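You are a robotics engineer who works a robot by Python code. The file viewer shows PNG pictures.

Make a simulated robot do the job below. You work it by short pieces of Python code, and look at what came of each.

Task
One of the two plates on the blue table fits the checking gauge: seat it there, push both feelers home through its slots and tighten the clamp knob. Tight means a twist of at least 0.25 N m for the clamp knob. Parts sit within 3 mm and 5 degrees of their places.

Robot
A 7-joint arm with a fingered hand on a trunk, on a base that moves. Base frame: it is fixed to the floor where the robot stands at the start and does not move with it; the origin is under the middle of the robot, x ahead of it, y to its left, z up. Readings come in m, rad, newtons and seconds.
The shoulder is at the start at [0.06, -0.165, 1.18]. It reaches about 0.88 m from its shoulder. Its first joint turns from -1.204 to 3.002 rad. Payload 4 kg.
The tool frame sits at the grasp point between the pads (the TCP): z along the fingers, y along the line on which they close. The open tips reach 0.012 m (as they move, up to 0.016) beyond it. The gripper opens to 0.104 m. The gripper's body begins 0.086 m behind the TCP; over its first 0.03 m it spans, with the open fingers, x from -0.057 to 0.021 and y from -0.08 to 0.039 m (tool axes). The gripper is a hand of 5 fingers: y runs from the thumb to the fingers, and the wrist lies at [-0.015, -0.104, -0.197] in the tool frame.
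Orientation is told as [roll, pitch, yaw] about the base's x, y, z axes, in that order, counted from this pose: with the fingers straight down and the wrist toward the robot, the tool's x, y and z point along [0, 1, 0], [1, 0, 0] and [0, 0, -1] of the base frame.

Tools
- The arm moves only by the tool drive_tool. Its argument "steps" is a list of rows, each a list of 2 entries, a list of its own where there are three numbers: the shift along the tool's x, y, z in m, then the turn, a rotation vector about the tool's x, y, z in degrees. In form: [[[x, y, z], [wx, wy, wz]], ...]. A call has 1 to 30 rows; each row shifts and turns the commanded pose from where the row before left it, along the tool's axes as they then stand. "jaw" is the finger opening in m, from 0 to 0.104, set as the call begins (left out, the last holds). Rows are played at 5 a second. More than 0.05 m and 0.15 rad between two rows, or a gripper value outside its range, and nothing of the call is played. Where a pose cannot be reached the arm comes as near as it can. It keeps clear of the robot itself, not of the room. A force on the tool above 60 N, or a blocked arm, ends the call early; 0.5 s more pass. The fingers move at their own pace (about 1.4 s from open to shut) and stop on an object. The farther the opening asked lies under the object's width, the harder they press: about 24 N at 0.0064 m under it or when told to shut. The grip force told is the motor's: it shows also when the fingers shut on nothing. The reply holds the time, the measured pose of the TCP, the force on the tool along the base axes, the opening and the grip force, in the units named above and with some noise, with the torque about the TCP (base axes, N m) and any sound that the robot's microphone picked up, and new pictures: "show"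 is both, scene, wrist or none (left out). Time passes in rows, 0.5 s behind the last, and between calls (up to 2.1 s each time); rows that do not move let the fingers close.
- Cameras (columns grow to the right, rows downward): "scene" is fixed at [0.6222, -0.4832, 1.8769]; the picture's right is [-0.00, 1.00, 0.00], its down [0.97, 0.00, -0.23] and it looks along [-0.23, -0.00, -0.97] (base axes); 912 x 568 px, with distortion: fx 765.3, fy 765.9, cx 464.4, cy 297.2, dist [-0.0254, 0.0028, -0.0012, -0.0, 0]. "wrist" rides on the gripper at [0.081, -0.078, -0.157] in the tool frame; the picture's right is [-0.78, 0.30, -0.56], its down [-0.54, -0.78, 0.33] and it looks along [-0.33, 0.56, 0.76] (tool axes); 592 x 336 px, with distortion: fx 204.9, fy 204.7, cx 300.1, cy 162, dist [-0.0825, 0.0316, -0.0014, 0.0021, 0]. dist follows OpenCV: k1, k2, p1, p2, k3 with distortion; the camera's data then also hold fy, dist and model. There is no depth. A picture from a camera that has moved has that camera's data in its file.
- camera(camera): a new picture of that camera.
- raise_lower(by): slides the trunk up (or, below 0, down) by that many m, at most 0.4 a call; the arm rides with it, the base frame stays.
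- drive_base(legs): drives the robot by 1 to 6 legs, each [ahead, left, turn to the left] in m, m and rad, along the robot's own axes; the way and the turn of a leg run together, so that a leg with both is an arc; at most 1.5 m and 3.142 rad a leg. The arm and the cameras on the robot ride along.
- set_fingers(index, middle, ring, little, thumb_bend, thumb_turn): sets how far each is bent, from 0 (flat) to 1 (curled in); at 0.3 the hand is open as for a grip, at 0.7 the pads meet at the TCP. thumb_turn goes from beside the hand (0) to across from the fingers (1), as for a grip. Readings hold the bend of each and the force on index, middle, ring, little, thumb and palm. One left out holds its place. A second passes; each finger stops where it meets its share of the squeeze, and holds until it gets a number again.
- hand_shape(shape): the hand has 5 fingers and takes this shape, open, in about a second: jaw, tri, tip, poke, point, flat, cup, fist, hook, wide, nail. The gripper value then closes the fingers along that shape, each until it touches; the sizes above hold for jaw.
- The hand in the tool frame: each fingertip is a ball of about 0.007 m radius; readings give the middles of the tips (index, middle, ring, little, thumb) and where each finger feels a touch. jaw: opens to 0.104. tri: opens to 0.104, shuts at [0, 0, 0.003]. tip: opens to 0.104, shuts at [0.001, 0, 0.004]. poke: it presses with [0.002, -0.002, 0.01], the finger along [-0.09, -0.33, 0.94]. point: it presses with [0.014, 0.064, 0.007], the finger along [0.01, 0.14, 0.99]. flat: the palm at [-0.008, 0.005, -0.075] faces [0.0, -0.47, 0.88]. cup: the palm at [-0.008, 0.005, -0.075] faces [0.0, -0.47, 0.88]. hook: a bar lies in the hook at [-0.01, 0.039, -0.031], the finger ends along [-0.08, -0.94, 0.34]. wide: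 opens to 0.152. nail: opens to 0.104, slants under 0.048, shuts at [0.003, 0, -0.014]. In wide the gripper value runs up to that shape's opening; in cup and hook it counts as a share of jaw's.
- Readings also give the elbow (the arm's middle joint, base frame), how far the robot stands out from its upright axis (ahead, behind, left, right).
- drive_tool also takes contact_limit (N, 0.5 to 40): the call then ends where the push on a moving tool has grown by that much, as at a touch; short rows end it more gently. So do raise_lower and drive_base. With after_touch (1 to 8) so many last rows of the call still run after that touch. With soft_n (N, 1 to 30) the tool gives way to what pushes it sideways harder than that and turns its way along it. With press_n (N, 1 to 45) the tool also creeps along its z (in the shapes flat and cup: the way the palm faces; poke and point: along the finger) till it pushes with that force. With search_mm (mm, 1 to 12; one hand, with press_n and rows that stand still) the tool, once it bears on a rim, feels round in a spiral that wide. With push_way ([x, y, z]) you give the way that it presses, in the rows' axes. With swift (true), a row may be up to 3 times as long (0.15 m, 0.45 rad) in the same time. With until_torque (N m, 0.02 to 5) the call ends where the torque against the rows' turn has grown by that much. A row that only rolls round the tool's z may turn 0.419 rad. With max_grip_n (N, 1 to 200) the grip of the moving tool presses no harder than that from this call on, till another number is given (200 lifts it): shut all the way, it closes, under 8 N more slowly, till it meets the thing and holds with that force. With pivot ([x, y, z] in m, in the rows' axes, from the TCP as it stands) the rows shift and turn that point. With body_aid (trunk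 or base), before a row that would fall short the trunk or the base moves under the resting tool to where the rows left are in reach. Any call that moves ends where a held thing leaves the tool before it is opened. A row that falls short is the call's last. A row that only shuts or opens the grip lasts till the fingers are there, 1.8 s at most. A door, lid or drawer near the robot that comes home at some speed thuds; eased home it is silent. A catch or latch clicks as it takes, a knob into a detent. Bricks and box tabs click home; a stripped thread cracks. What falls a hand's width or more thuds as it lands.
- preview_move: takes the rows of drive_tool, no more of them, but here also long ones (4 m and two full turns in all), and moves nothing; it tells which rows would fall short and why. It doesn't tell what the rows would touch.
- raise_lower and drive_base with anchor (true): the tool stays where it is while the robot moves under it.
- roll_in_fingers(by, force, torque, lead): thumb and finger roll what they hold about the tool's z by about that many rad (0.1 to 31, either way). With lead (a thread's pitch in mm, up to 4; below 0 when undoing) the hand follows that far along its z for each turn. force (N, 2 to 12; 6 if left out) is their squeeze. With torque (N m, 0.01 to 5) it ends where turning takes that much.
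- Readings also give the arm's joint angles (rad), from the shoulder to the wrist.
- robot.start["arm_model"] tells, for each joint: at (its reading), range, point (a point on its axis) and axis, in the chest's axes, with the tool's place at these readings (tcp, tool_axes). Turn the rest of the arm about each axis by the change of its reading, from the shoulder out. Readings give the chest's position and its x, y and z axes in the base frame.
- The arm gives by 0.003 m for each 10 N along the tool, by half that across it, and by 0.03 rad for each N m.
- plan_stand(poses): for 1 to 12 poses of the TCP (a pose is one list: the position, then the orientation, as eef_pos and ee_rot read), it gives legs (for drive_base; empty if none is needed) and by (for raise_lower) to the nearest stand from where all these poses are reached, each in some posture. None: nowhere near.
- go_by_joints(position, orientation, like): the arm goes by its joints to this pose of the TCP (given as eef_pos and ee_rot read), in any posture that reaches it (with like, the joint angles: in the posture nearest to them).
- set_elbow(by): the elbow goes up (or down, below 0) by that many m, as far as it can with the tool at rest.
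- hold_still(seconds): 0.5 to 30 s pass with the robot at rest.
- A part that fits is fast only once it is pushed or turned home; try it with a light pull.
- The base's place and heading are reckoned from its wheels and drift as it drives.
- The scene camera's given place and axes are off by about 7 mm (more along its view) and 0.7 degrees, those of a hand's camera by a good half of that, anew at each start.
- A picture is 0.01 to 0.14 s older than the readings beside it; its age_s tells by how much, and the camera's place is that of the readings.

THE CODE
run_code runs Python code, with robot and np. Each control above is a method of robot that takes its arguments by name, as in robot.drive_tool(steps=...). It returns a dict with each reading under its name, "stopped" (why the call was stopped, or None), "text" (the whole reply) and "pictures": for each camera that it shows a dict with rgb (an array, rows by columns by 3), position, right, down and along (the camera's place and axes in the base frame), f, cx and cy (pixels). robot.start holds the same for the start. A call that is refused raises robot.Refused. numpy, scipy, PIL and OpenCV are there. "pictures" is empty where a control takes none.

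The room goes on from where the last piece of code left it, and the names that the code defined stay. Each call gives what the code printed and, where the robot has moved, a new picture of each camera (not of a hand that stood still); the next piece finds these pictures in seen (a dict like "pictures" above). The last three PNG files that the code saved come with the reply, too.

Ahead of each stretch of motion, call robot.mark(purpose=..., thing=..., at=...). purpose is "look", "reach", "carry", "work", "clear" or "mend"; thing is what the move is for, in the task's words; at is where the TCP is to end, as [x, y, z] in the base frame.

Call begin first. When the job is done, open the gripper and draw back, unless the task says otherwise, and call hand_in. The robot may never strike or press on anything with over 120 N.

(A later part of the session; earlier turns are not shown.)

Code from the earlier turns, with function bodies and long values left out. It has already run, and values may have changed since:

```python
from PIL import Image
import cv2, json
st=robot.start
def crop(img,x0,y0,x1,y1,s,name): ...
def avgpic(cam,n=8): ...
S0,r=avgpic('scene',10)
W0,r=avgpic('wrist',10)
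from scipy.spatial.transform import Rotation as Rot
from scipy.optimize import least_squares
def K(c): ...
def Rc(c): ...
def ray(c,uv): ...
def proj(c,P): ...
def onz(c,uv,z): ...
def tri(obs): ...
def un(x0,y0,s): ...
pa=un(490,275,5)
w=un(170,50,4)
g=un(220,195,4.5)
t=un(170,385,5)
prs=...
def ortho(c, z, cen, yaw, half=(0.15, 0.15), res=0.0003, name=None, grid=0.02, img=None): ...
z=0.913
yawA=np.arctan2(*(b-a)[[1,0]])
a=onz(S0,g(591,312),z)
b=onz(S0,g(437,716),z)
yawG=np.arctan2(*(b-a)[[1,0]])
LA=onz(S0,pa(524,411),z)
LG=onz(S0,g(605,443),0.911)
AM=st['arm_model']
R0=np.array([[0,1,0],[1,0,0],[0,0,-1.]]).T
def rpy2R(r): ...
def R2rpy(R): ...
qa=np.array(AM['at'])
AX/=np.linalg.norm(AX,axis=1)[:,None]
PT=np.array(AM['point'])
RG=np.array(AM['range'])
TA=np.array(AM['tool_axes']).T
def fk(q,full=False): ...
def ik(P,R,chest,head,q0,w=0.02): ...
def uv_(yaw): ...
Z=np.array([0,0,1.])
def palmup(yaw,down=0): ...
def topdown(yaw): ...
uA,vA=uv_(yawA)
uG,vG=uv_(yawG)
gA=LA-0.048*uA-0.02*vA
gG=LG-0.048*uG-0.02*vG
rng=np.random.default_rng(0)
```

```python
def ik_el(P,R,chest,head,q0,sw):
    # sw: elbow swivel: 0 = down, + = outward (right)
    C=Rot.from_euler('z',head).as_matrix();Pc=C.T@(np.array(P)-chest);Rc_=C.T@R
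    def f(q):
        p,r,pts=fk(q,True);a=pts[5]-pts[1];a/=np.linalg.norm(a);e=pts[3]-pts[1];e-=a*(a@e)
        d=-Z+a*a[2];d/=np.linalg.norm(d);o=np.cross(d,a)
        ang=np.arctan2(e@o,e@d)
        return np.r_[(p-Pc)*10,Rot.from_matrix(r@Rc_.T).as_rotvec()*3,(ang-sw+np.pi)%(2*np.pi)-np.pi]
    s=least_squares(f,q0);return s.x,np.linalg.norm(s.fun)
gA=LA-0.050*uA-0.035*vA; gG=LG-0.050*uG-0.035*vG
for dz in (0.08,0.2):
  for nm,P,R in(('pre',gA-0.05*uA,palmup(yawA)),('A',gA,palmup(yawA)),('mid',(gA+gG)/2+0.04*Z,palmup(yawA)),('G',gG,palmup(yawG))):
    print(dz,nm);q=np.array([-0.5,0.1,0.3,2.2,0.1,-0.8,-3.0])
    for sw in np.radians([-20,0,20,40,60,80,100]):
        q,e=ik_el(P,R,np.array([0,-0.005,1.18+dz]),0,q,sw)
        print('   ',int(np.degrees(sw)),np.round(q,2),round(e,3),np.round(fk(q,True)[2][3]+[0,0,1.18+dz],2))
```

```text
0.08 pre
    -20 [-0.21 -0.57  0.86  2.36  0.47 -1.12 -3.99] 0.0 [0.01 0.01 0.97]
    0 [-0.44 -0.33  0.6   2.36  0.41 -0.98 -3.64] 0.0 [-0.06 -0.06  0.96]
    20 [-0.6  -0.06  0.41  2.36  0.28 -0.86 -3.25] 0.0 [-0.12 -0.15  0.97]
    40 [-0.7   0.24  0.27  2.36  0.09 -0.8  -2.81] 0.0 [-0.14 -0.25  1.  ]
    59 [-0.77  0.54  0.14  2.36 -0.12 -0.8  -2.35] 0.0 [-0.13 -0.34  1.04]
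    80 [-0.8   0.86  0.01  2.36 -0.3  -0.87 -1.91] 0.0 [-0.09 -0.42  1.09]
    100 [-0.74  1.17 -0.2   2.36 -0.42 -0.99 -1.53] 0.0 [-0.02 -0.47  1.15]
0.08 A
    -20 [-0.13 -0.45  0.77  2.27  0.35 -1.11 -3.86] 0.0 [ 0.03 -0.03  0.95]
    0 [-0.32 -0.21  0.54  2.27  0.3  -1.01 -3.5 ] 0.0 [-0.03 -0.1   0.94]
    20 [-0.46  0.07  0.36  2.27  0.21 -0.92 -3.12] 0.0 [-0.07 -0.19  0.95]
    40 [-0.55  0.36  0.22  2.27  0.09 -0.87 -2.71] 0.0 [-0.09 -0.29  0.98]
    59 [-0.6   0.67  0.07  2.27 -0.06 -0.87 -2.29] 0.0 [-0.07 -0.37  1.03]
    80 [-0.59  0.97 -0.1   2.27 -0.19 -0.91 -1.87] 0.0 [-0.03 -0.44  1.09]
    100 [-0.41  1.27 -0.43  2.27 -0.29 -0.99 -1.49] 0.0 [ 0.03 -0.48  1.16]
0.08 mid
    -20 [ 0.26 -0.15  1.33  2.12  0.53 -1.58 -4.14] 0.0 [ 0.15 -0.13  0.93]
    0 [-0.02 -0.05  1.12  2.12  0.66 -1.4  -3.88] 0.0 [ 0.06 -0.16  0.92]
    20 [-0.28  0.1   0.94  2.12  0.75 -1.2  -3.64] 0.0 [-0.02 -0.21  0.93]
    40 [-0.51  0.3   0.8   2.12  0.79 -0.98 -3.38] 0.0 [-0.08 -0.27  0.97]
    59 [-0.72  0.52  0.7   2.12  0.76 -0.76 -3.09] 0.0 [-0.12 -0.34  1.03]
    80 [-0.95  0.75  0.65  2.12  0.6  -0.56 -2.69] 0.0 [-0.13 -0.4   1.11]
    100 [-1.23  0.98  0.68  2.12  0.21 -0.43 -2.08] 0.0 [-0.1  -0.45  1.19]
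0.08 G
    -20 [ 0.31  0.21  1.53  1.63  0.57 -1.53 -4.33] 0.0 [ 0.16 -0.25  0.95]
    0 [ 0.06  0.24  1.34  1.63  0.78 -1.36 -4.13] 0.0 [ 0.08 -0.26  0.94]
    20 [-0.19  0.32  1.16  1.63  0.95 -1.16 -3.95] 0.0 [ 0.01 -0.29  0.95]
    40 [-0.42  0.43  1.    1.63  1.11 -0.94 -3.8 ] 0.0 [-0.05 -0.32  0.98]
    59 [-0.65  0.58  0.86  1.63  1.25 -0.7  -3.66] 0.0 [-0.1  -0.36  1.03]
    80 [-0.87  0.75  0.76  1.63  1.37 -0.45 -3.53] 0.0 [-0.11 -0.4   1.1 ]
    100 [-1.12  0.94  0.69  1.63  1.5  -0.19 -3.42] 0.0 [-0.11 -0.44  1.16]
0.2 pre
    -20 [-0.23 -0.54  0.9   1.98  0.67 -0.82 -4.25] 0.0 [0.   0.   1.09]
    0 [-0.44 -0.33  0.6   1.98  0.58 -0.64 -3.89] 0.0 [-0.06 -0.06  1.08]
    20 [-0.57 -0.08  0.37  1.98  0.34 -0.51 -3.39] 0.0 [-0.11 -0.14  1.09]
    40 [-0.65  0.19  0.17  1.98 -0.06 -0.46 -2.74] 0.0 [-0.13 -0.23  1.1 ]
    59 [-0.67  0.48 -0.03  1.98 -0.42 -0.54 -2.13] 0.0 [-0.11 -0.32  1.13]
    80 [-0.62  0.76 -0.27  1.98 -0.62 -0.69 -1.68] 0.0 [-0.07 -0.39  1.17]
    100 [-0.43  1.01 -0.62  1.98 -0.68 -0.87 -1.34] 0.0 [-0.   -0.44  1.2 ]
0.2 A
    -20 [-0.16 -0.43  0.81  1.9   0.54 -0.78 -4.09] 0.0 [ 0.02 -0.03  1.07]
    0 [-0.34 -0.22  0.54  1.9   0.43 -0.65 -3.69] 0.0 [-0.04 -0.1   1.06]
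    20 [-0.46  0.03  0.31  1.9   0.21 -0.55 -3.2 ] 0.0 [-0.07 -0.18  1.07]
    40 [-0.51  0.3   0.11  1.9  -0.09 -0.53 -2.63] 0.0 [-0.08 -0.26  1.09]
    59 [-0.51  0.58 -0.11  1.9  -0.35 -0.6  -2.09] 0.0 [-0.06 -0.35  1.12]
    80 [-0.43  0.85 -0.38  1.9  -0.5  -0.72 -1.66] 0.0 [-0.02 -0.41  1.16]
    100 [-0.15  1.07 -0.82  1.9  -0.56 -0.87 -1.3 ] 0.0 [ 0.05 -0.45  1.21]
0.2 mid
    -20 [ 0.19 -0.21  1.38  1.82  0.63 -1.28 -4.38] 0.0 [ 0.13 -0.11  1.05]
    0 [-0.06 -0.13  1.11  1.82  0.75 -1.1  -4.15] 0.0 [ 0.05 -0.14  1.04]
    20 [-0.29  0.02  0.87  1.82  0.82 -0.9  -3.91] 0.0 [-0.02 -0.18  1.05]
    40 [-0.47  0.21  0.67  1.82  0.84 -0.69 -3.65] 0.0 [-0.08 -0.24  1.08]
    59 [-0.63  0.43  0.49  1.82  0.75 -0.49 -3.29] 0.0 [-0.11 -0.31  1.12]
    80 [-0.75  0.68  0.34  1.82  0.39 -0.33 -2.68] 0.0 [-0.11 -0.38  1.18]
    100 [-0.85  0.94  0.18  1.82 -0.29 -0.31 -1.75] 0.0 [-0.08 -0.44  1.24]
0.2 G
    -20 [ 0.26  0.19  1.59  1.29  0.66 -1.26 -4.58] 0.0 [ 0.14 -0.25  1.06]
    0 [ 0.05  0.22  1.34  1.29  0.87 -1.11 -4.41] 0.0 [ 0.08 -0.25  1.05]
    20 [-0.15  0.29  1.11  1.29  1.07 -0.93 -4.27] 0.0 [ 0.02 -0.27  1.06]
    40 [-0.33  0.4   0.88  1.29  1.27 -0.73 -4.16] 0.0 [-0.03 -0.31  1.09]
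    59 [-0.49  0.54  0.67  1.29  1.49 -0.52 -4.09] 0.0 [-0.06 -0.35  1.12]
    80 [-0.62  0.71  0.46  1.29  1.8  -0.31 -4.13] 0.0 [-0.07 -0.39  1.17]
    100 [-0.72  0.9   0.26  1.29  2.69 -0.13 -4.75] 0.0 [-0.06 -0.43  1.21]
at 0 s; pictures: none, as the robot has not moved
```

```python
P1=gA-0.065*uA+0.06*Z; R1=palmup(yawA,np.radians(5))
ch=np.array([0,-0.005,1.18+0.17])
q0,e=ik_el(np.array(st['eef_pos']),R0,ch,0,qa,np.radians(60));print(q0,e)
q1,e=ik_el(P1,R1,ch,0,np.array([-0.67,0.48,-0.03,1.98,-0.42,-0.54,-2.13]),np.radians(70));print(q1,e)
for s in np.linspace(0,1,9):
    p,r,pts=fk(q0+(q1-q0)*s,True);print(np.round(p+ch,3),np.round(pts[3]+ch,2),np.round(r[:,2],2))
LOG=[]
def state(r):
    global CUR
    CUR=r;LOG.append(r);return np.array(r['eef_pos']),rpy2R(r['ee_rot'])
def show(r,keys=('stopped','clock','eef_pos','ee_rot','contact_force','ft_torque','grip_width','grip_force','finger forces','joint angles')):
    for k in keys: print(k,r.get(k))
robot.mark(purpose='reach',thing='the plate that fits the gauge',at=[float(x) for x in gA])
r=robot.raise_lower(by=0.17,anchor=True);state(r);print(r['text'])
```

```text
[-0.8105  0.714   1.0793  2.3726  1.2076 -1.3512  0.0093] 9.253117561036441e-11
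[-0.7978  0.6739  0.0572  2.33   -0.1569 -0.8442 -2.1811] 3.075396074477659e-15
[ 0.287 -0.403  1.104] [-0.11 -0.4   1.18] [-0. -0. -1.]
[ 0.292 -0.419  1.072] [-0.11 -0.4   1.17] [ 0.   -0.24 -0.97]
[ 0.297 -0.431  1.045] [-0.11 -0.4   1.17] [ 0.05 -0.47 -0.88]
[ 0.305 -0.437  1.023] [-0.11 -0.39  1.17] [ 0.15 -0.65 -0.75]
[ 0.314 -0.436  1.007] [-0.11 -0.39  1.16] [ 0.3  -0.75 -0.59]
[ 0.326 -0.424  0.995] [-0.11 -0.39  1.16] [ 0.49 -0.76 -0.42]
[ 0.338 -0.402  0.987] [-0.11 -0.39  1.16] [ 0.68 -0.68 -0.27]
[ 0.348 -0.368  0.979] [-0.11 -0.38  1.15] [ 0.85 -0.5  -0.15]
[ 0.354 -0.324  0.973] [-0.12 -0.38  1.15] [ 0.96 -0.25 -0.09]
clock: 3.2
eef_pos: [0.2868, -0.4027, 1.1038]
ee_rot: [0.003, -0.002, 0.0]
contact_force: [-1.0, 1.0, -0.3]
ft_torque: [-0.02, 0.0, -0.05]
grip_width: 0.1037
grip_force: 0.1
shape: jaw
bend: [0.3, 0.3, 0.3, 0.3, 0.3, 0.97]
finger forces: [0.0, 0.0, 0.0, 0.0, 0.0, 0.0]
fingertips: [[0.0057, 0.0584, 0.0028], [-0.0116, 0.0585, 0.0037], [-0.0269, 0.0592, 0.0005], [-0.0427, 0.0571, -0.0193], [0.0003, -0.0587, 0.0014]]
joint angles: [-0.522, 0.585, 1.033, 2.388, 1.122, -1.614, -0.089]
elbow: [-0.067, -0.3669, 1.1076]
trunk travel left (down, up): [-0.845, 0.065]
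robot x, y, heading: [-0.0019, 0.0013, -0.0]
stands out: [0.363, 0.24, 0.24, 0.465]
chest position: [0.0011, -0.0038, 1.3494]
chest axes: [[1.0, 0.0, 0.0], [0.0, 1.0, 0.0034], [0.0, -0.0034, 1.0]]
at 3 s; pictures: scene, wrist
```

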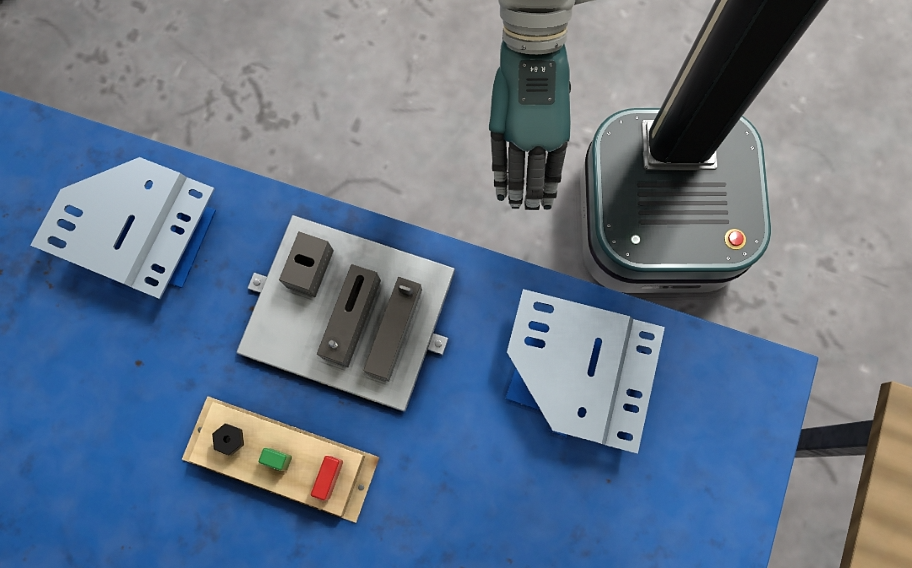

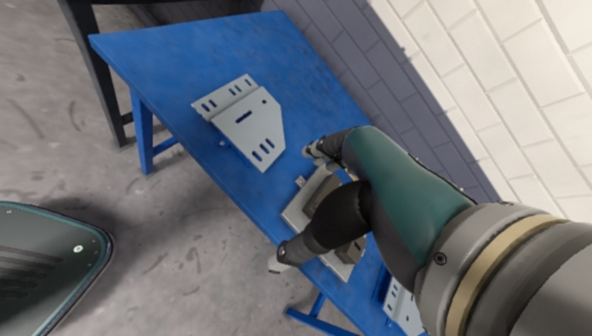

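```python
def rows_from(poses,P,R):
    out=[]
    for p,r in poses:
        d=R.T@(np.array(p)-P);w=np.degrees(Rot.from_matrix(R.T@r).as_rotvec())
        out.append([[float(x) for x in d],[float(x) for x in w]]);P,R=np.array(p),r
    return out
def line(P0,Ra,P1,Rb,step=0.03,ang=0.13,n=None,ease=False):
    w=Rot.from_matrix(Ra.T@Rb).as_rotvec()
    if n is None: n=max(1,int(np.ceil(max(np.linalg.norm(P1-P0)/step,np.linalg.norm(w)/ang)*(1.5 if ease else 1))))
    ss=np.arange(1,n+1)/n
    if ease: ss=ss*ss*(3-2*ss)
    return [(P0+(P1-P0)*s,Ra@Rot.from_rotvec(w*s).as_matrix()) for s in ss]
P,R=state(r)
qn=np.array(r['joint angles']);ch=np.array(r['chest position'])
path=[]
N=24
for k in range(1,N+1):
    s=k/N;p,rr=fk(qn+(q1-qn)*s);p0_,r0_=fk(qn)
    path.append((p+ch+(1-s)*(P-p0_-ch),rr))
rows=rows_from(path,P,R)
print(max(np.linalg.norm(x[1]) for x in rows),max(np.linalg.norm(x[0]) for x in rows))
for p,rr in path[::3]:print(p,rr[:,0],rr[:,2])
print(robot.preview_move(steps=rows)['text'])
```

```text
7.714560522527647 0.017329361100218425
[ 0.2905 -0.4079  1.0942] [-0.0654  0.9941 -0.0868] [-0.0056 -0.0874 -0.9962]
[ 0.3007 -0.4224  1.0678] [-0.2748  0.9079 -0.3167] [ 0.003  -0.3285 -0.9445]
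[ 0.3104 -0.4334  1.0456] [-0.4855  0.7157 -0.5021] [ 0.0608 -0.5452 -0.8361]
[ 0.3206 -0.4383  1.0279] [-0.6649  0.4281 -0.6121] [ 0.1743 -0.708  -0.6844]
[ 0.3317 -0.4348  1.0138] [-0.7752  0.0743 -0.6273] [ 0.3382 -0.7899 -0.5115]
[ 0.3429 -0.4205  1.0021] [-0.7834 -0.2993 -0.5447] [ 0.5341 -0.7723 -0.3439]
[ 0.3522 -0.3939  0.9914] [-0.6721 -0.6361 -0.3791] [ 0.7315 -0.6499 -0.2063]
[ 0.3567 -0.3548  0.9803] [-0.4479 -0.8798 -0.1593] [ 0.8935 -0.4337 -0.1165]
every row is in reach
fingertips at the last pose, as now bent (base frame): [[0.351, -0.327, 0.914], [0.356, -0.31, 0.913], [0.357, -0.293, 0.913], [0.342, -0.274, 0.917], [0.362, -0.323, 1.031]]
at 3 s; pictures: scene, wrist
```

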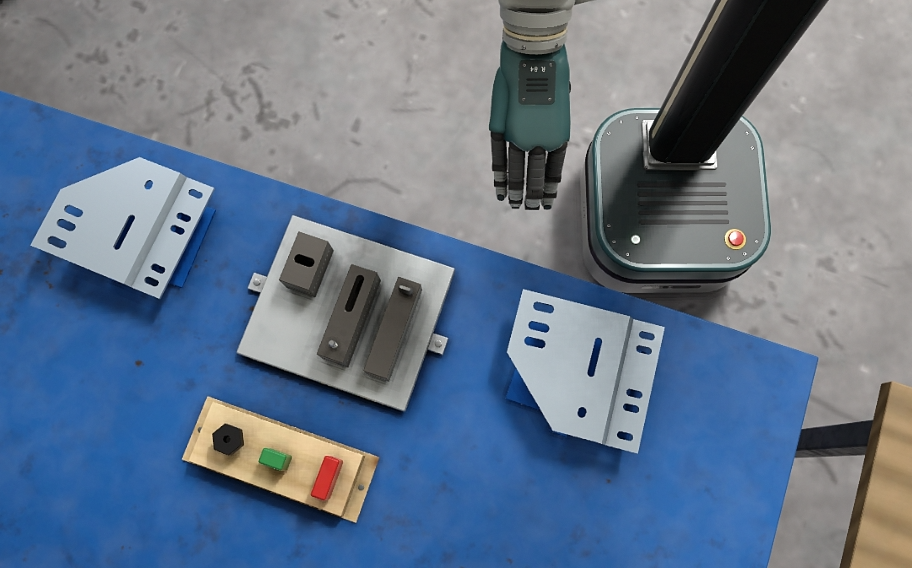

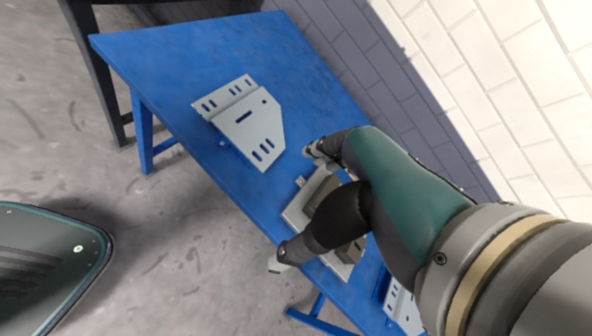

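```python
VIEWS=[]
def snap(name,n=6):
    s,_=avgpic('scene',n);w_,_=avgpic('wrist',n)
    v=dict(name=name,S=s,W=w_,r=CUR,P=np.array(CUR['eef_pos']),R=rpy2R(CUR['ee_rot']));VIEWS.append(v);return v
VIEWS.append(dict(name='start',S=S0,W=W0,r=st,P=np.array(st['eef_pos']),R=rpy2R(st['ee_rot'])))
r=robot.drive_tool(steps=rows[:14],jaw=0.024);P,R=state(r);print(r['text']);print(P-path[13][0],Rot.from_matrix(R@path[13][1].T).as_rotvec())
V=snap('mid')
c=proj(V['S'],P)[0];print(c)
crop(V['S']['rgb'],int(c[0])-70,int(c[1])-170,int(c[0])+190,int(c[1])+50,4,'h.png');crop(V['W']['rgb'],0,0,592,336,2,'w.png');
```

```text
clock: 6.9
eef_pos: [0.3341, -0.4291, 1.0112]
ee_rot: [-0.933, 0.708, 0.916]
contact_force: [-0.8, -0.5, -0.2]
ft_torque: [-0.03, 0.01, 0.02]
grip_width: 0.0235
grip_force: 0.0
shape: jaw
bend: [0.61, 0.61, 0.61, 0.61, 0.61, 1.0]
finger forces: [0.1, 0.0, 0.0, 0.0, 0.1, 0.1]
fingertips: [[0.0062, 0.0188, 0.0037], [-0.0116, 0.0192, 0.0041], [-0.0266, 0.0192, 0.0003], [-0.0428, 0.0216, -0.0122], [0.0005, -0.0197, 0.0028]]
joint angles: [-0.826, 0.859, 0.436, 2.367, 0.333, -1.091, -1.035]
elbow: [-0.0842, -0.4287, 1.1908]
joints allow a turn about the tool's z of: [1.222, -1.396]
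trunk travel left (down, up): [-0.845, 0.065]
robot x, y, heading: [-0.0019, 0.0013, -0.0]
stands out: [0.385, 0.24, 0.24, 0.51]
chest position: [0.0012, -0.0039, 1.3494]
chest axes: [[1.0, 0.0, -0.0001], [0.0, 1.0, 0.0035], [0.0001, -0.0035, 1.0]]
[-0.0014  0.0022  0.0015] [-0.0017 -0.0002  0.0001]
[511.1394 226.7414]
at 7 s; pictures: scene, wrist, h.png, w.png
```

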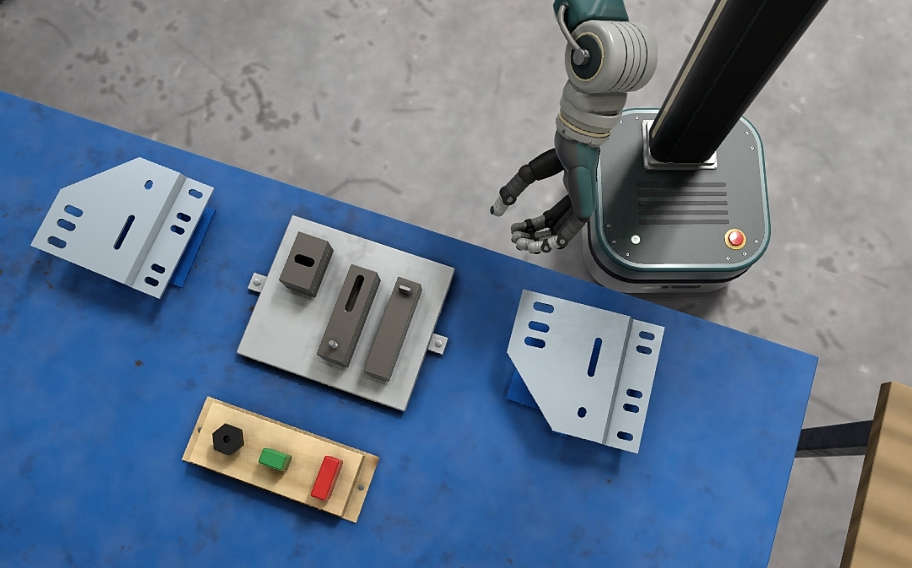

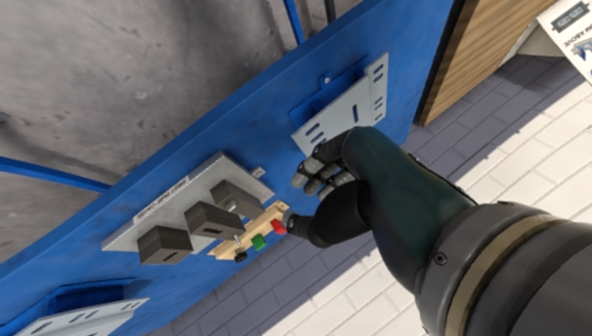

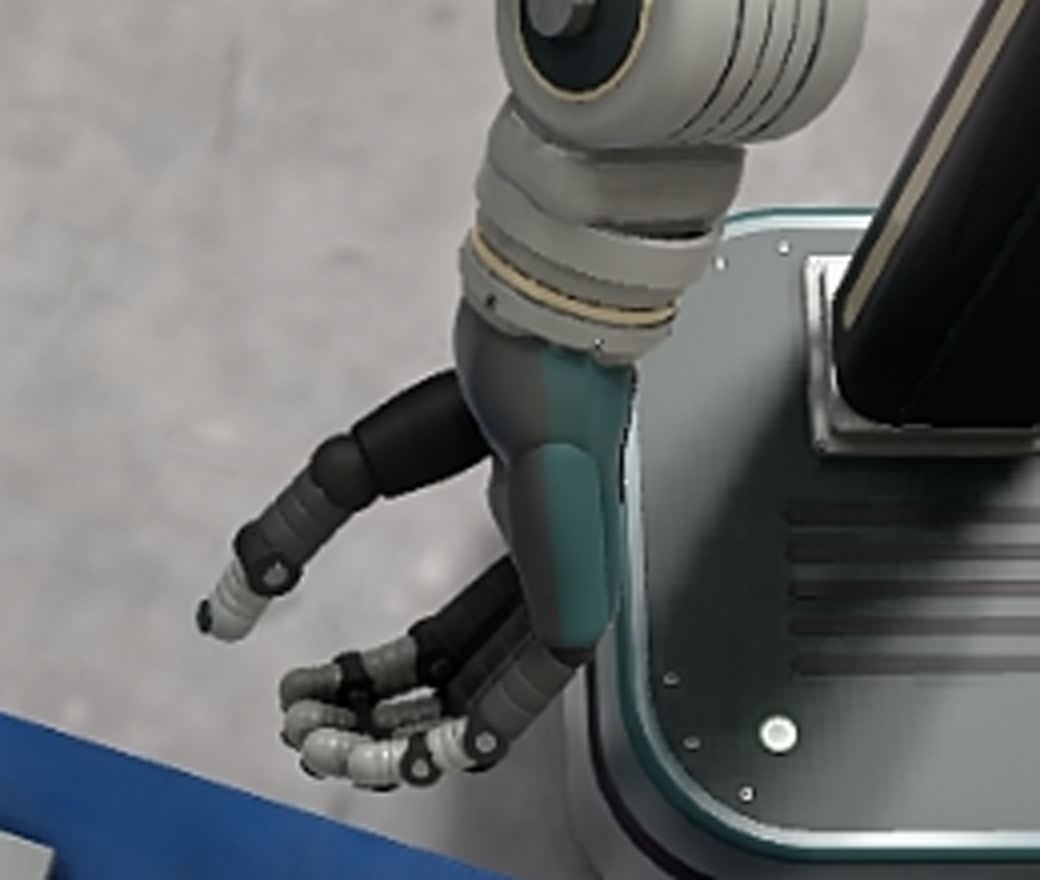

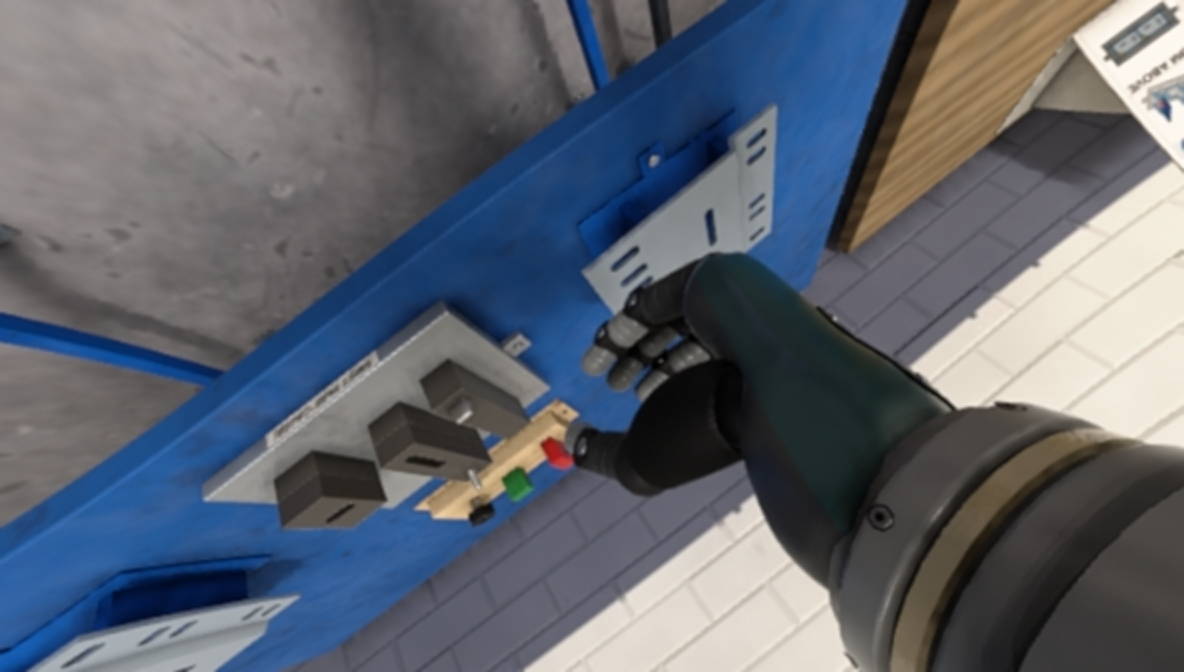

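```python
def virt(c,at,half,name=None,size=(1100,760),up=Z):
    o=np.array(c['position']);a=np.array(at)-o;d=np.linalg.norm(a);a/=d
    rt=np.cross(a,up);rt/=np.linalg.norm(rt);dn=np.cross(a,rt);f=size[0]/2/(half/d)
    X,Y=np.meshgrid(np.arange(size[0]),np.arange(size[1]))
    def dirs(X,Y): return a+((X-size[0]/2)/f)[...,None]*rt+((Y-size[1]/2)/f)[...,None]*dn
    uv=proj(c,(o+dirs(X,Y)).reshape(-1,3)).reshape(X.shape+(2,)).astype(np.float32)
    src=c.get('f32',c['rgb']).astype(np.float32)
    im=np.clip(cv2.remap(src,uv[...,0],uv[...,1],cv2.INTER_CUBIC),0,255).astype(np.uint8)
    if name: Image.fromarray(im).save(name)
    back=lambda x,y: proj(c,o+dirs(np.array(float(x)),np.array(float(y))))[0]
    def fwd(P):
        q=np.atleast_2d(P)-o;return np.c_[(q@rt)/(q@a)*f+size[0]/2,(q@dn)/(q@a)*f+size[1]/2]
    return im,back,fwd
Vm=V
im,bG,fG=virt(V['W'],LG+np.array([0.0,0,-0.02]),0.16,'g.png')
im,bA,fA=virt(V['W'],LA+np.array([-0.03,0,-0.02]),0.14,None)
Image.fromarray(np.clip((im/255.)**0.7*255,0,255).astype(np.uint8)).save('a.png')
crop(np.ascontiguousarray(V['W']['rgb'][::-1,::-1]),0,236,80,336,8,'s.png');
```

```text
at 7 s; pictures: g.png, a.png, s.png
```

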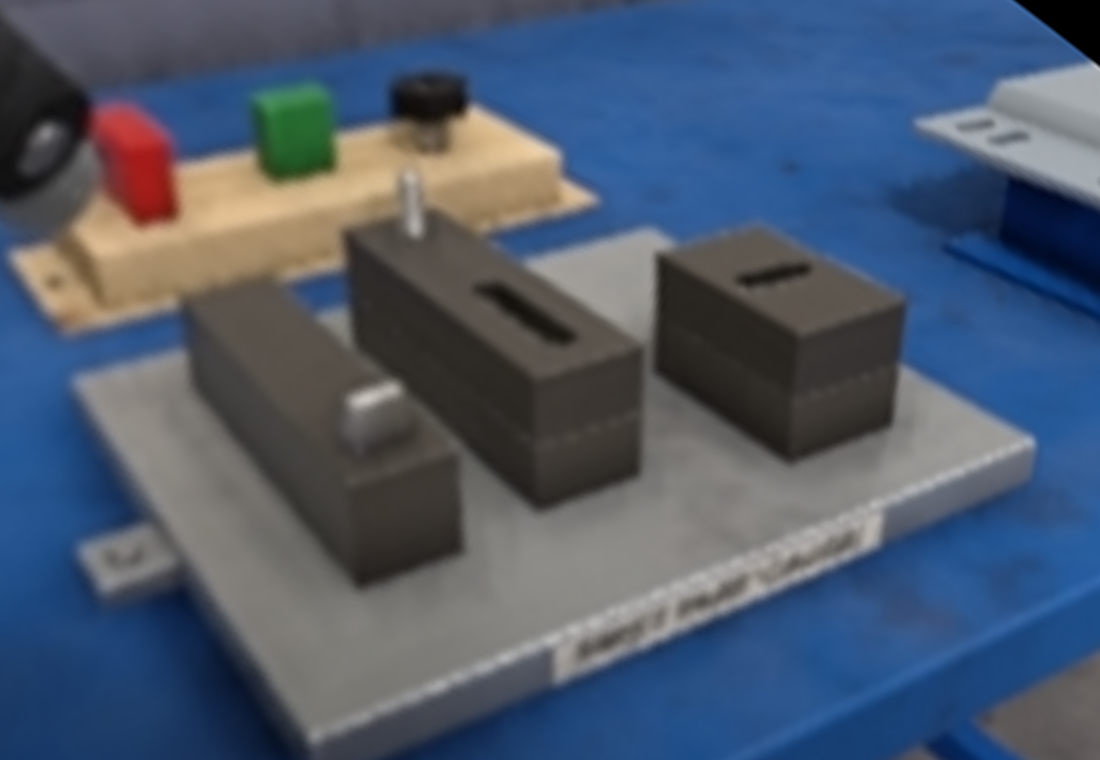

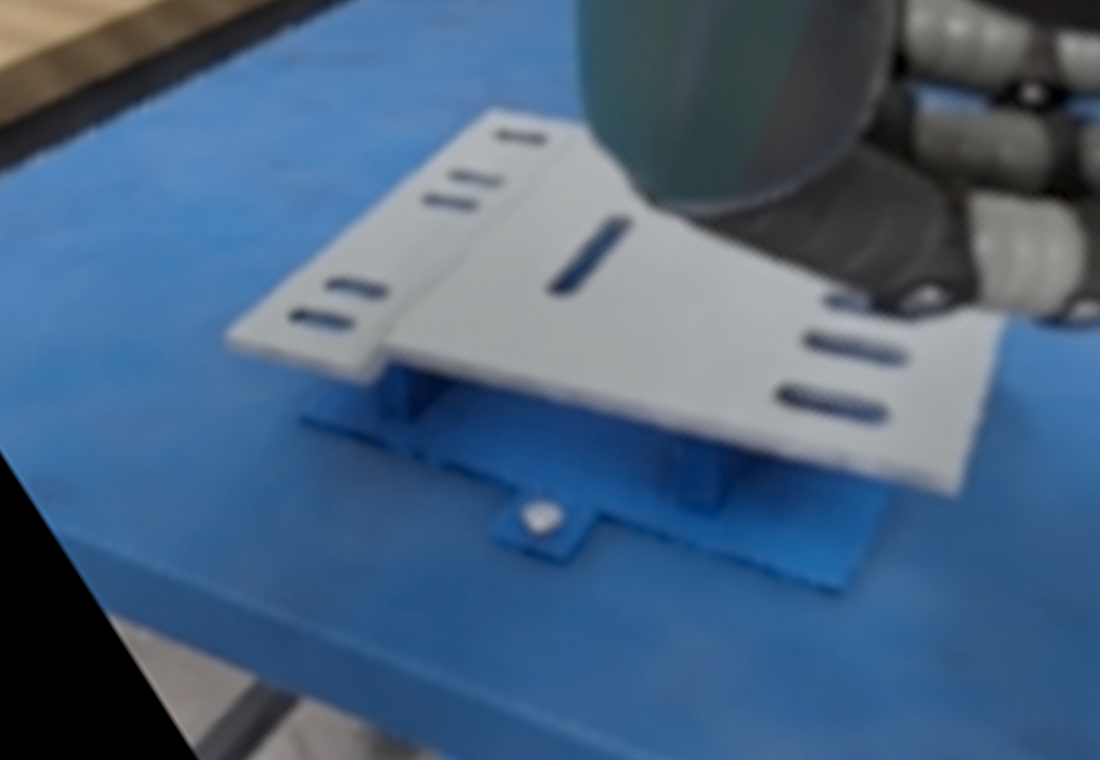

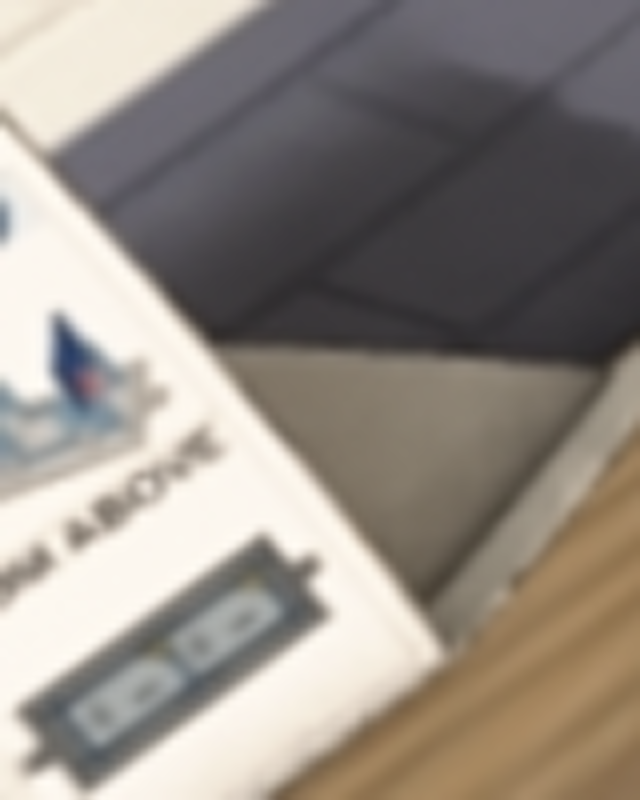

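```python
OBS=[] # (point name, view name or 'S', uv, sigma)
def add(view,back,d,sig=0.7):
    for k,p in d.items(): OBS.append((k,view,np.array(back(*p)),sig))
add('S',pa,dict(A_tl=(166,70),A_l=(84,386),A_bl=(313,778),A_br=(741,892),A_tr=(875,262),A_hole=(460,686),A_long=(524,411),A_s1=(268,162),A_s2=(245,260),A_s3=(224,337),A_f1=(784,303),A_f2=(770,375),A_f3=(722,594),A_f4=(706,666),A_f5=(675,805),A_bt=(701,206)),0.5)
add('start',w,dict(A_tl=(372,492),A_l=(463,392),A_bl=(443,222),A_br=(307,94),A_tr=(83,218),A_hole=(376,207),A_long=(296,268),A_s1=(348,425),A_s2=(378,396),A_s3=(400,374),A_f1=(143,231),A_f2=(171,214),A_f3=(249,167),A_f4=(271,154),A_f5=(313,130),G_nl=(444,657),G_nr=(706,928),G_slot=(749,787)))
add('mid',bA,dict(A_tl=(962,481),A_tr=(226,335),A_br=(491,111),A_long=(591,256),A_s1=(832,403),A_s2=(856,348),A_f1=(322,320),A_f2=(357,288),A_f3=(450,202),A_f4=(476,179),A_f5=(521,137),A_bt=(388,344)))
add('S',g,dict(B1_nr=(355,165),B1_nl=(484,207),B1_fl=(403,427),B1_fr=(266,383),b1_nl=(512,247),b1_fl=(430,460),B2_nr=(591,312),B2_nl=(706,348),B2_fl=(557,757),B2_fr=(437,716),b2_nl=(724,383),B3_nr=(803,369),B3_nl=(902,401),B3_fl=(752,824),B3_fr=(648,790),G_nr=(328,91),G_nl=(1056,330),G_fl=(832,972),G_fr=(77,710),G_slot=(379,294),G_long=(605,443),pin_top=(831,418),stud_top=(502,667)),0.5)
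add('mid',bG,dict(B1_nr=(906,299),B1_nl=(798,337),B1_fl=(657,254),B1_fr=(762,226),b1_nl=(791,463),b1_fl=(659,372),B2_nr=(643,347),B2_nl=(535,382),B2_fl=(344,232),B2_fr=(440,208),b2_nl=(541,508),B3_nr=(458,455),B3_nl=(343,490),B3_fl=(181,297),B3_fr=(277,279),G_nr=(1035,440),G_nl=(312,742),G_fl=(73,382),G_fr=(655,229),G_slot=(775,275),G_long=(525,314),pin_top=(375,394),stud_top=(409,176)))
add('S',t,dict(T_nl=(967,351),T_nr=(212,84),T_bnl=(1047,362),T_bnr=(190,57)),0.7)
add('mid',bG,dict(T_nl=(96,262),T_nr=(561,152),T_bnl=(68,333),T_bnr=(598,199)),1.0)
LEVEL={'A':['A_tl','A_l','A_bl','A_hole','A_long','A_s1','A_s2','A_s3','A_bt'],'Af':['A_br','A_tr','A_f1','A_f2','A_f3','A_f4','A_f5'],
'B':['B1_nr','B1_nl','B1_fl','B1_fr','B2_nr','B2_nl','B2_fl','B2_fr','G_slot','G_long'],'B3':['B3_nr','B3_nl','B3_fl','B3_fr'],'G':['G_nr','G_nl','G_fl','G_fr','b1_nl','b1_fl','b2_nl'],'T':['T_nl','T_nr'],'Tb':['T_bnl','T_bnr']}
HOBS=[] # hand-fixed points: (view, 'S'/'W', tool xyz, uv, sigma)
VD=lambda n:[v for v in VIEWS if v['name']==n][0]
# nominal mount
Mt=np.mean([v['R'].T@(np.array(v['W']['position'])-v['P']) for v in VIEWS],0)
MR=Rot.from_matrix([v['R'].T@Rc(v['W']).T for v in VIEWS]).mean().as_matrix()
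for v in VIEWS: print(v['R'].T@(np.array(v['W']['position'])-v['P']),Rot.from_matrix(MR.T@v['R'].T@Rc(v['W']).T).as_rotvec())
def mk(c,pos,Rcw):
    d=dict(c);d['position']=pos;d['right'],d['down'],d['along']=Rcw.T;return d
rv=lambda x:Rot.from_rotvec(x).as_matrix()
CAL=dict(s=np.zeros(6),m=np.zeros(6),v={})
def scam(c=None,s=None):
    s=CAL['s'] if s is None else s
    return mk(S0 if c is None else c,np.array(S0['position'])+s[:3],rv(s[3:])@Rc(S0).T)
def toolpose(v,e=None):
    e=CAL['v'].get(v['name'],np.zeros(6)) if e is None else e
    return v['P']+e[:3],rv(e[3:])@v['R']
def wcam(v,m=None,e=None):
    m=CAL['m'] if m is None else m
    P,R=toolpose(v,e);return mk(v['W'],P+R@(Mt+m[:3]),R@rv(m[3:])@MR)
def BA(verbose=True):
    names=sorted({o[0] for o in OBS});vs=[v for v in VIEWS if any(o[1]==v['name'] for o in OBS) or any(h[0]==v['name'] for h in HOBS)]
    cams={'S':scam(),**{v['name']:wcam(v) for v in vs}}
    X0=np.array([tri([(cams[o[1]],o[2]) for o in OBS if o[0]==n])[0] for n in names]);ix={n:i for i,n in enumerate(names)}
    by={k:[o for o in OBS if o[1]==k] for k in cams}
    def f(x,det=False):
        s=x[:6];m=x[6:12];E=x[12:12+6*len(vs)].reshape(-1,6);X=x[12+6*len(vs):].reshape(-1,3)
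        cm={'S':scam(None,s),**{v['name']:wcam(v,m,E[i]) for i,v in enumerate(vs)}}
        res=[s/np.r_[.005,.005,.008,[.009]*3],m/np.r_[[.003]*3,[.005]*3],(E/np.r_[[.0005]*3,[.0015]*3]).ravel()];D=[]
        for k,os_ in by.items():
            if not os_: continue
            e=proj(cm[k],X[[ix[o[0]] for o in os_]])-np.array([o[2] for o in os_])
            res.append((e/np.array([o[3] for o in os_])[:,None]).ravel());D+=[(o[0],k,np.round(ee,1)) for o,ee in zip(os_,e)]
        for h in HOBS:
            i=[v['name'] for v in vs].index(h[0]);P,R=toolpose(vs[i],E[i]);e=proj(cm['S'] if h[1]=='S' else cm[h[0]],P+R@np.array(h[2]))[0]-h[3];res.append(e/h[4]);D.append(('hand'+h[1],h[0],np.round(e,1)))
        for k,l in LEVEL.items():
            zz=X[[ix[n] for n in l if n in ix],2];res.append((zz-zz.mean())/0.0003)
        return D if det else np.concatenate(res)
    x0=np.r_[CAL['s'],CAL['m'],np.zeros(6*len(vs)),X0.ravel()]
    sol=least_squares(f,x0,loss='soft_l1',f_scale=1.5,x_scale=0.001)
    x=sol.x;CAL['s']=x[:6];CAL['m']=x[6:12]
    for i,v in enumerate(vs):CAL['v'][v['name']]=x[12+6*i:18+6*i]
    X=x[12+6*len(vs):].reshape(-1,3);global PTS;PTS={n:X[i] for n,i in ix.items()}
    cov=np.linalg.inv(sol.jac.T@sol.jac);sd=np.sqrt(np.diag(cov))
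    if verbose:
        print('cost',sol.cost,len(sol.fun)-len(x));print('s',x[:6],sd[:6]);print('m',x[6:12],sd[6:12]);print(CAL['v'])
        print([d for d in f(x,True) if np.abs(d[2]).max()>1.0 or d[0].startswith('hand')])
        for k,l in LEVEL.items(): print(k,np.mean([PTS[n][2] for n in l if n in PTS]).round(4),end='; ')
        for n in('A_long','G_long'): print(n,PTS[n],sd[12+6*len(vs)+3*ix[n]:][:3])
BA()
def overlay(v,cam,x0,y0,x1,y1,s,name,pts=None):
    c=scam(v['S']) if cam=='S' else wcam(v);P,R=toolpose(v)
    b=cv2.resize(c['rgb'][y0:y1,x0:x1],None,fx=s,fy=s,interpolation=cv2.INTER_CUBIC)
    b=np.clip((b/255.)**0.75*255,0,255).astype(np.uint8)
    for tp in v['r']['fingertips']:
        Q=P+R@np.array(tp);uv=proj(c,Q)[0];rad=0.007/np.linalg.norm(Q-c['position'])*c['f']*s
        cv2.circle(b,(int((uv[0]-x0+.5)*s),int((uv[1]-y0+.5)*s)),int(rad),(255,0,0),1)
    if pts is not None:
        for uv in proj(c,pts): cv2.circle(b,(int((uv[0]-x0+.5)*s),int((uv[1]-y0+.5)*s)),2,(0,255,0),-1)
    Image.fromarray(b).save(name)
overlay(Vm,'S',470,150,610,270,8,'h.png');overlay(Vm,'W',260,120,390,260,7,'w.png');overlay(VIEWS[0],'W',250,110,380,290,6,'w0.png')
```

```text
[ 0.0815 -0.0779 -0.1567] [-0.0022 -0.0005 -0.0003]
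[ 0.0793 -0.0776 -0.156 ] [0.0022 0.0005 0.0003]
cost 22.720640112346363 112
s [ 0.0004  0.0003 -0.0067 -0.0048 -0.0123 -0.0109] [0.0045 0.0041 0.007  0.0041 0.0054 0.0052]
m [ 0.0035  0.0001 -0.0005 -0.0097 -0.0042  0.0106] [0.0017 0.0025 0.0024 0.0039 0.0039 0.0044]
{'start': array([-0.    ,  0.    ,  0.0001,  0.0001,  0.0002, -0.0004]), 'mid': array([ 0.    , -0.    , -0.0001,  0.0004, -0.0004,  0.0007])}
[('b2_nl', 'mid', array([-0.2, -1.1])), ('G_fr', 'mid', array([ 1.2, -0.1]))]
A 0.9058; Af 0.8961; B 0.9047; B3 0.8939; G 0.8614; T 0.8718; Tb 0.847; A_long [ 0.4884 -0.3216  0.9057] [0.0034 0.0012 0.0032]
G_long [ 0.4033 -0.629   0.9047] [0.003  0.0023 0.0033]
at 7 s; pictures: h.png, w.png, w0.png
```

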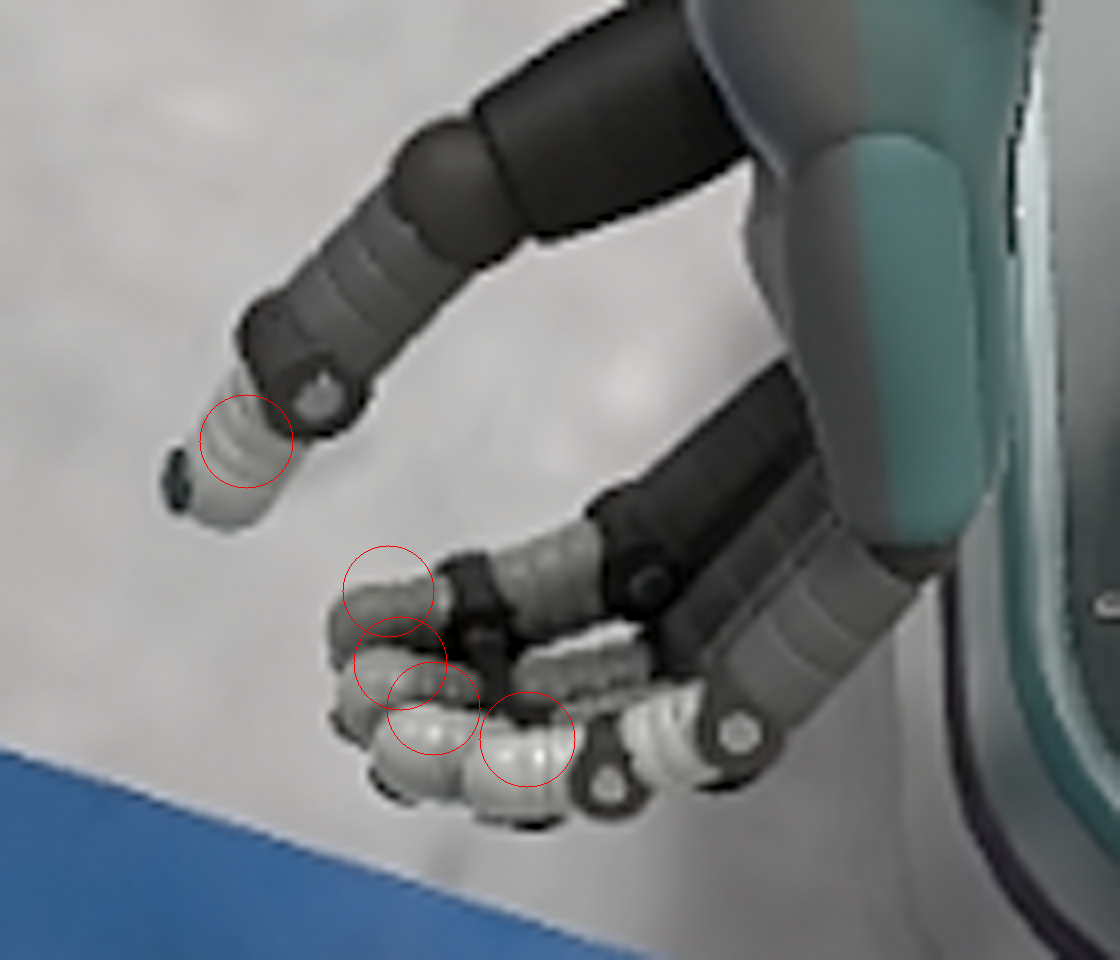

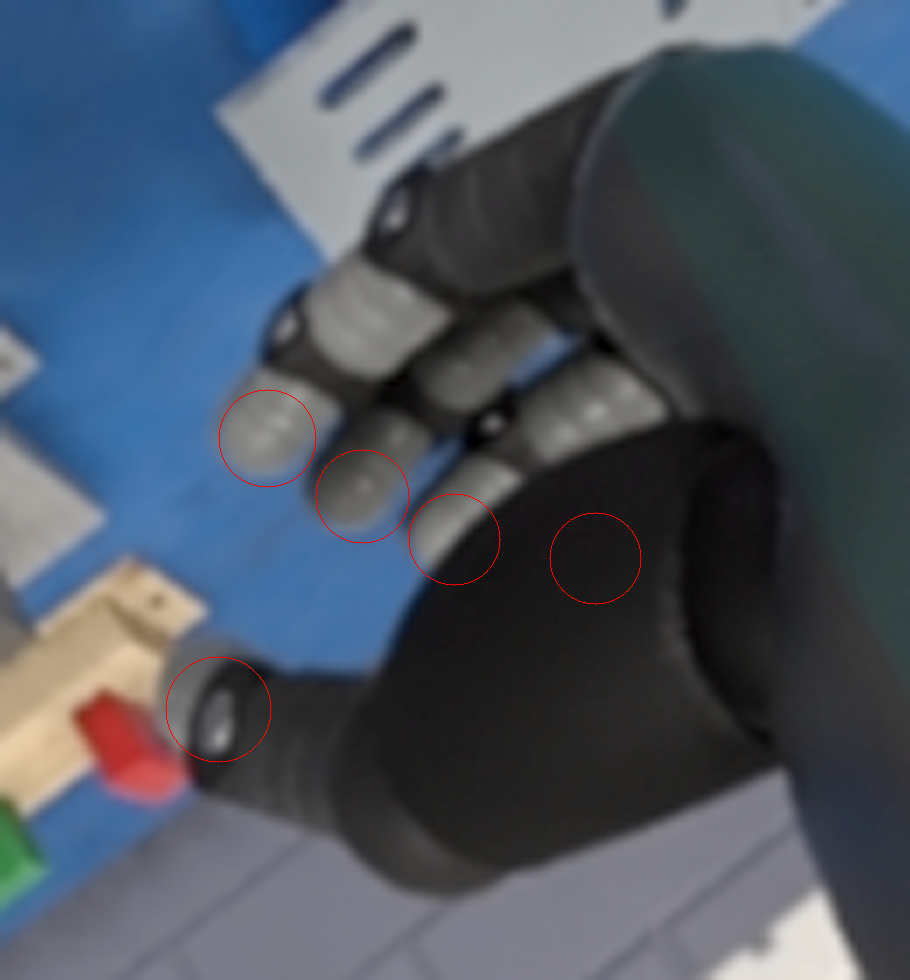

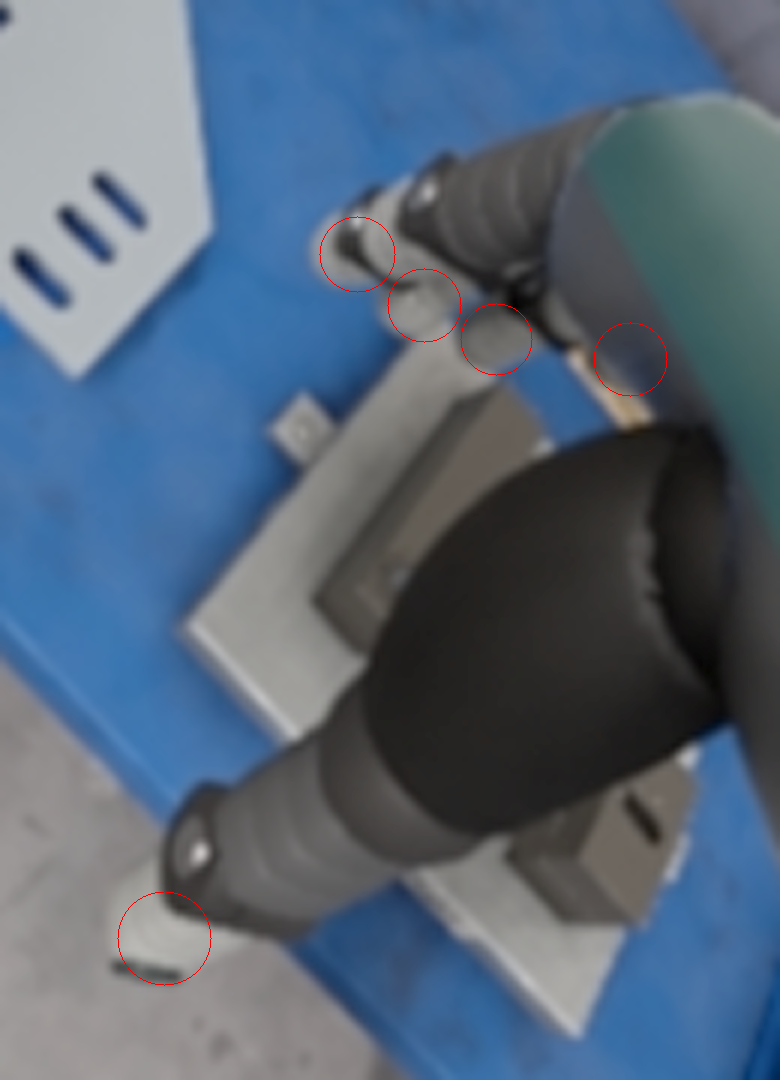

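```python
rr=[robot.camera(camera='wrist') for i in range(6)]
print(rr[0].keys())
for x in rr: p=x['pictures']['wrist'];print(p['position'],p['along'],p['right'],p['age_s'])
print(st['pictures']['wrist']['position'],W0['position'])
v=VIEWS[0];Mt=v['R'].T@(np.array(v['W']['position'])-v['P']);MR=v['R'].T@Rc(v['W']).T;print(Mt,MR.T)
print(Vm['W']['position'],Vm['P']+Vm['R']@Mt)
```

```text
dict_keys(['stopped', 'text', 'taken', 'pictures'])
[ 0.1729 -0.3557  1.0838] [ 0.8259 -0.2542 -0.5033] [0.528  0.6615 0.5325] 0.124
[ 0.1729 -0.3557  1.0838] [ 0.8259 -0.2542 -0.5033] [0.528  0.6615 0.5325] 0.124
[ 0.1729 -0.3557  1.0838] [ 0.8259 -0.2542 -0.5033] [0.528  0.6615 0.5325] 0.124
[ 0.1729 -0.3557  1.0838] [ 0.8259 -0.2542 -0.5033] [0.528  0.6615 0.5325] 0.124
[ 0.1729 -0.3557  1.0838] [ 0.8259 -0.2542 -0.5033] [0.528  0.6615 0.5325] 0.124
[ 0.1729 -0.3557  1.0838] [ 0.8259 -0.2542 -0.5033] [0.528  0.6615 0.5325] 0.124
[ 0.2089 -0.3216  1.2607] [ 0.2089 -0.3216  1.2607]
[ 0.0815 -0.0779 -0.1567] [[-0.7767  0.2975 -0.5552]
 [-0.534  -0.7786  0.3297]
 [-0.3342  0.5525  0.7636]]
[ 0.1729 -0.3557  1.0838] [ 0.1708 -0.3555  1.083 ]
at 7 s; pictures: none, as the robot has not moved
```

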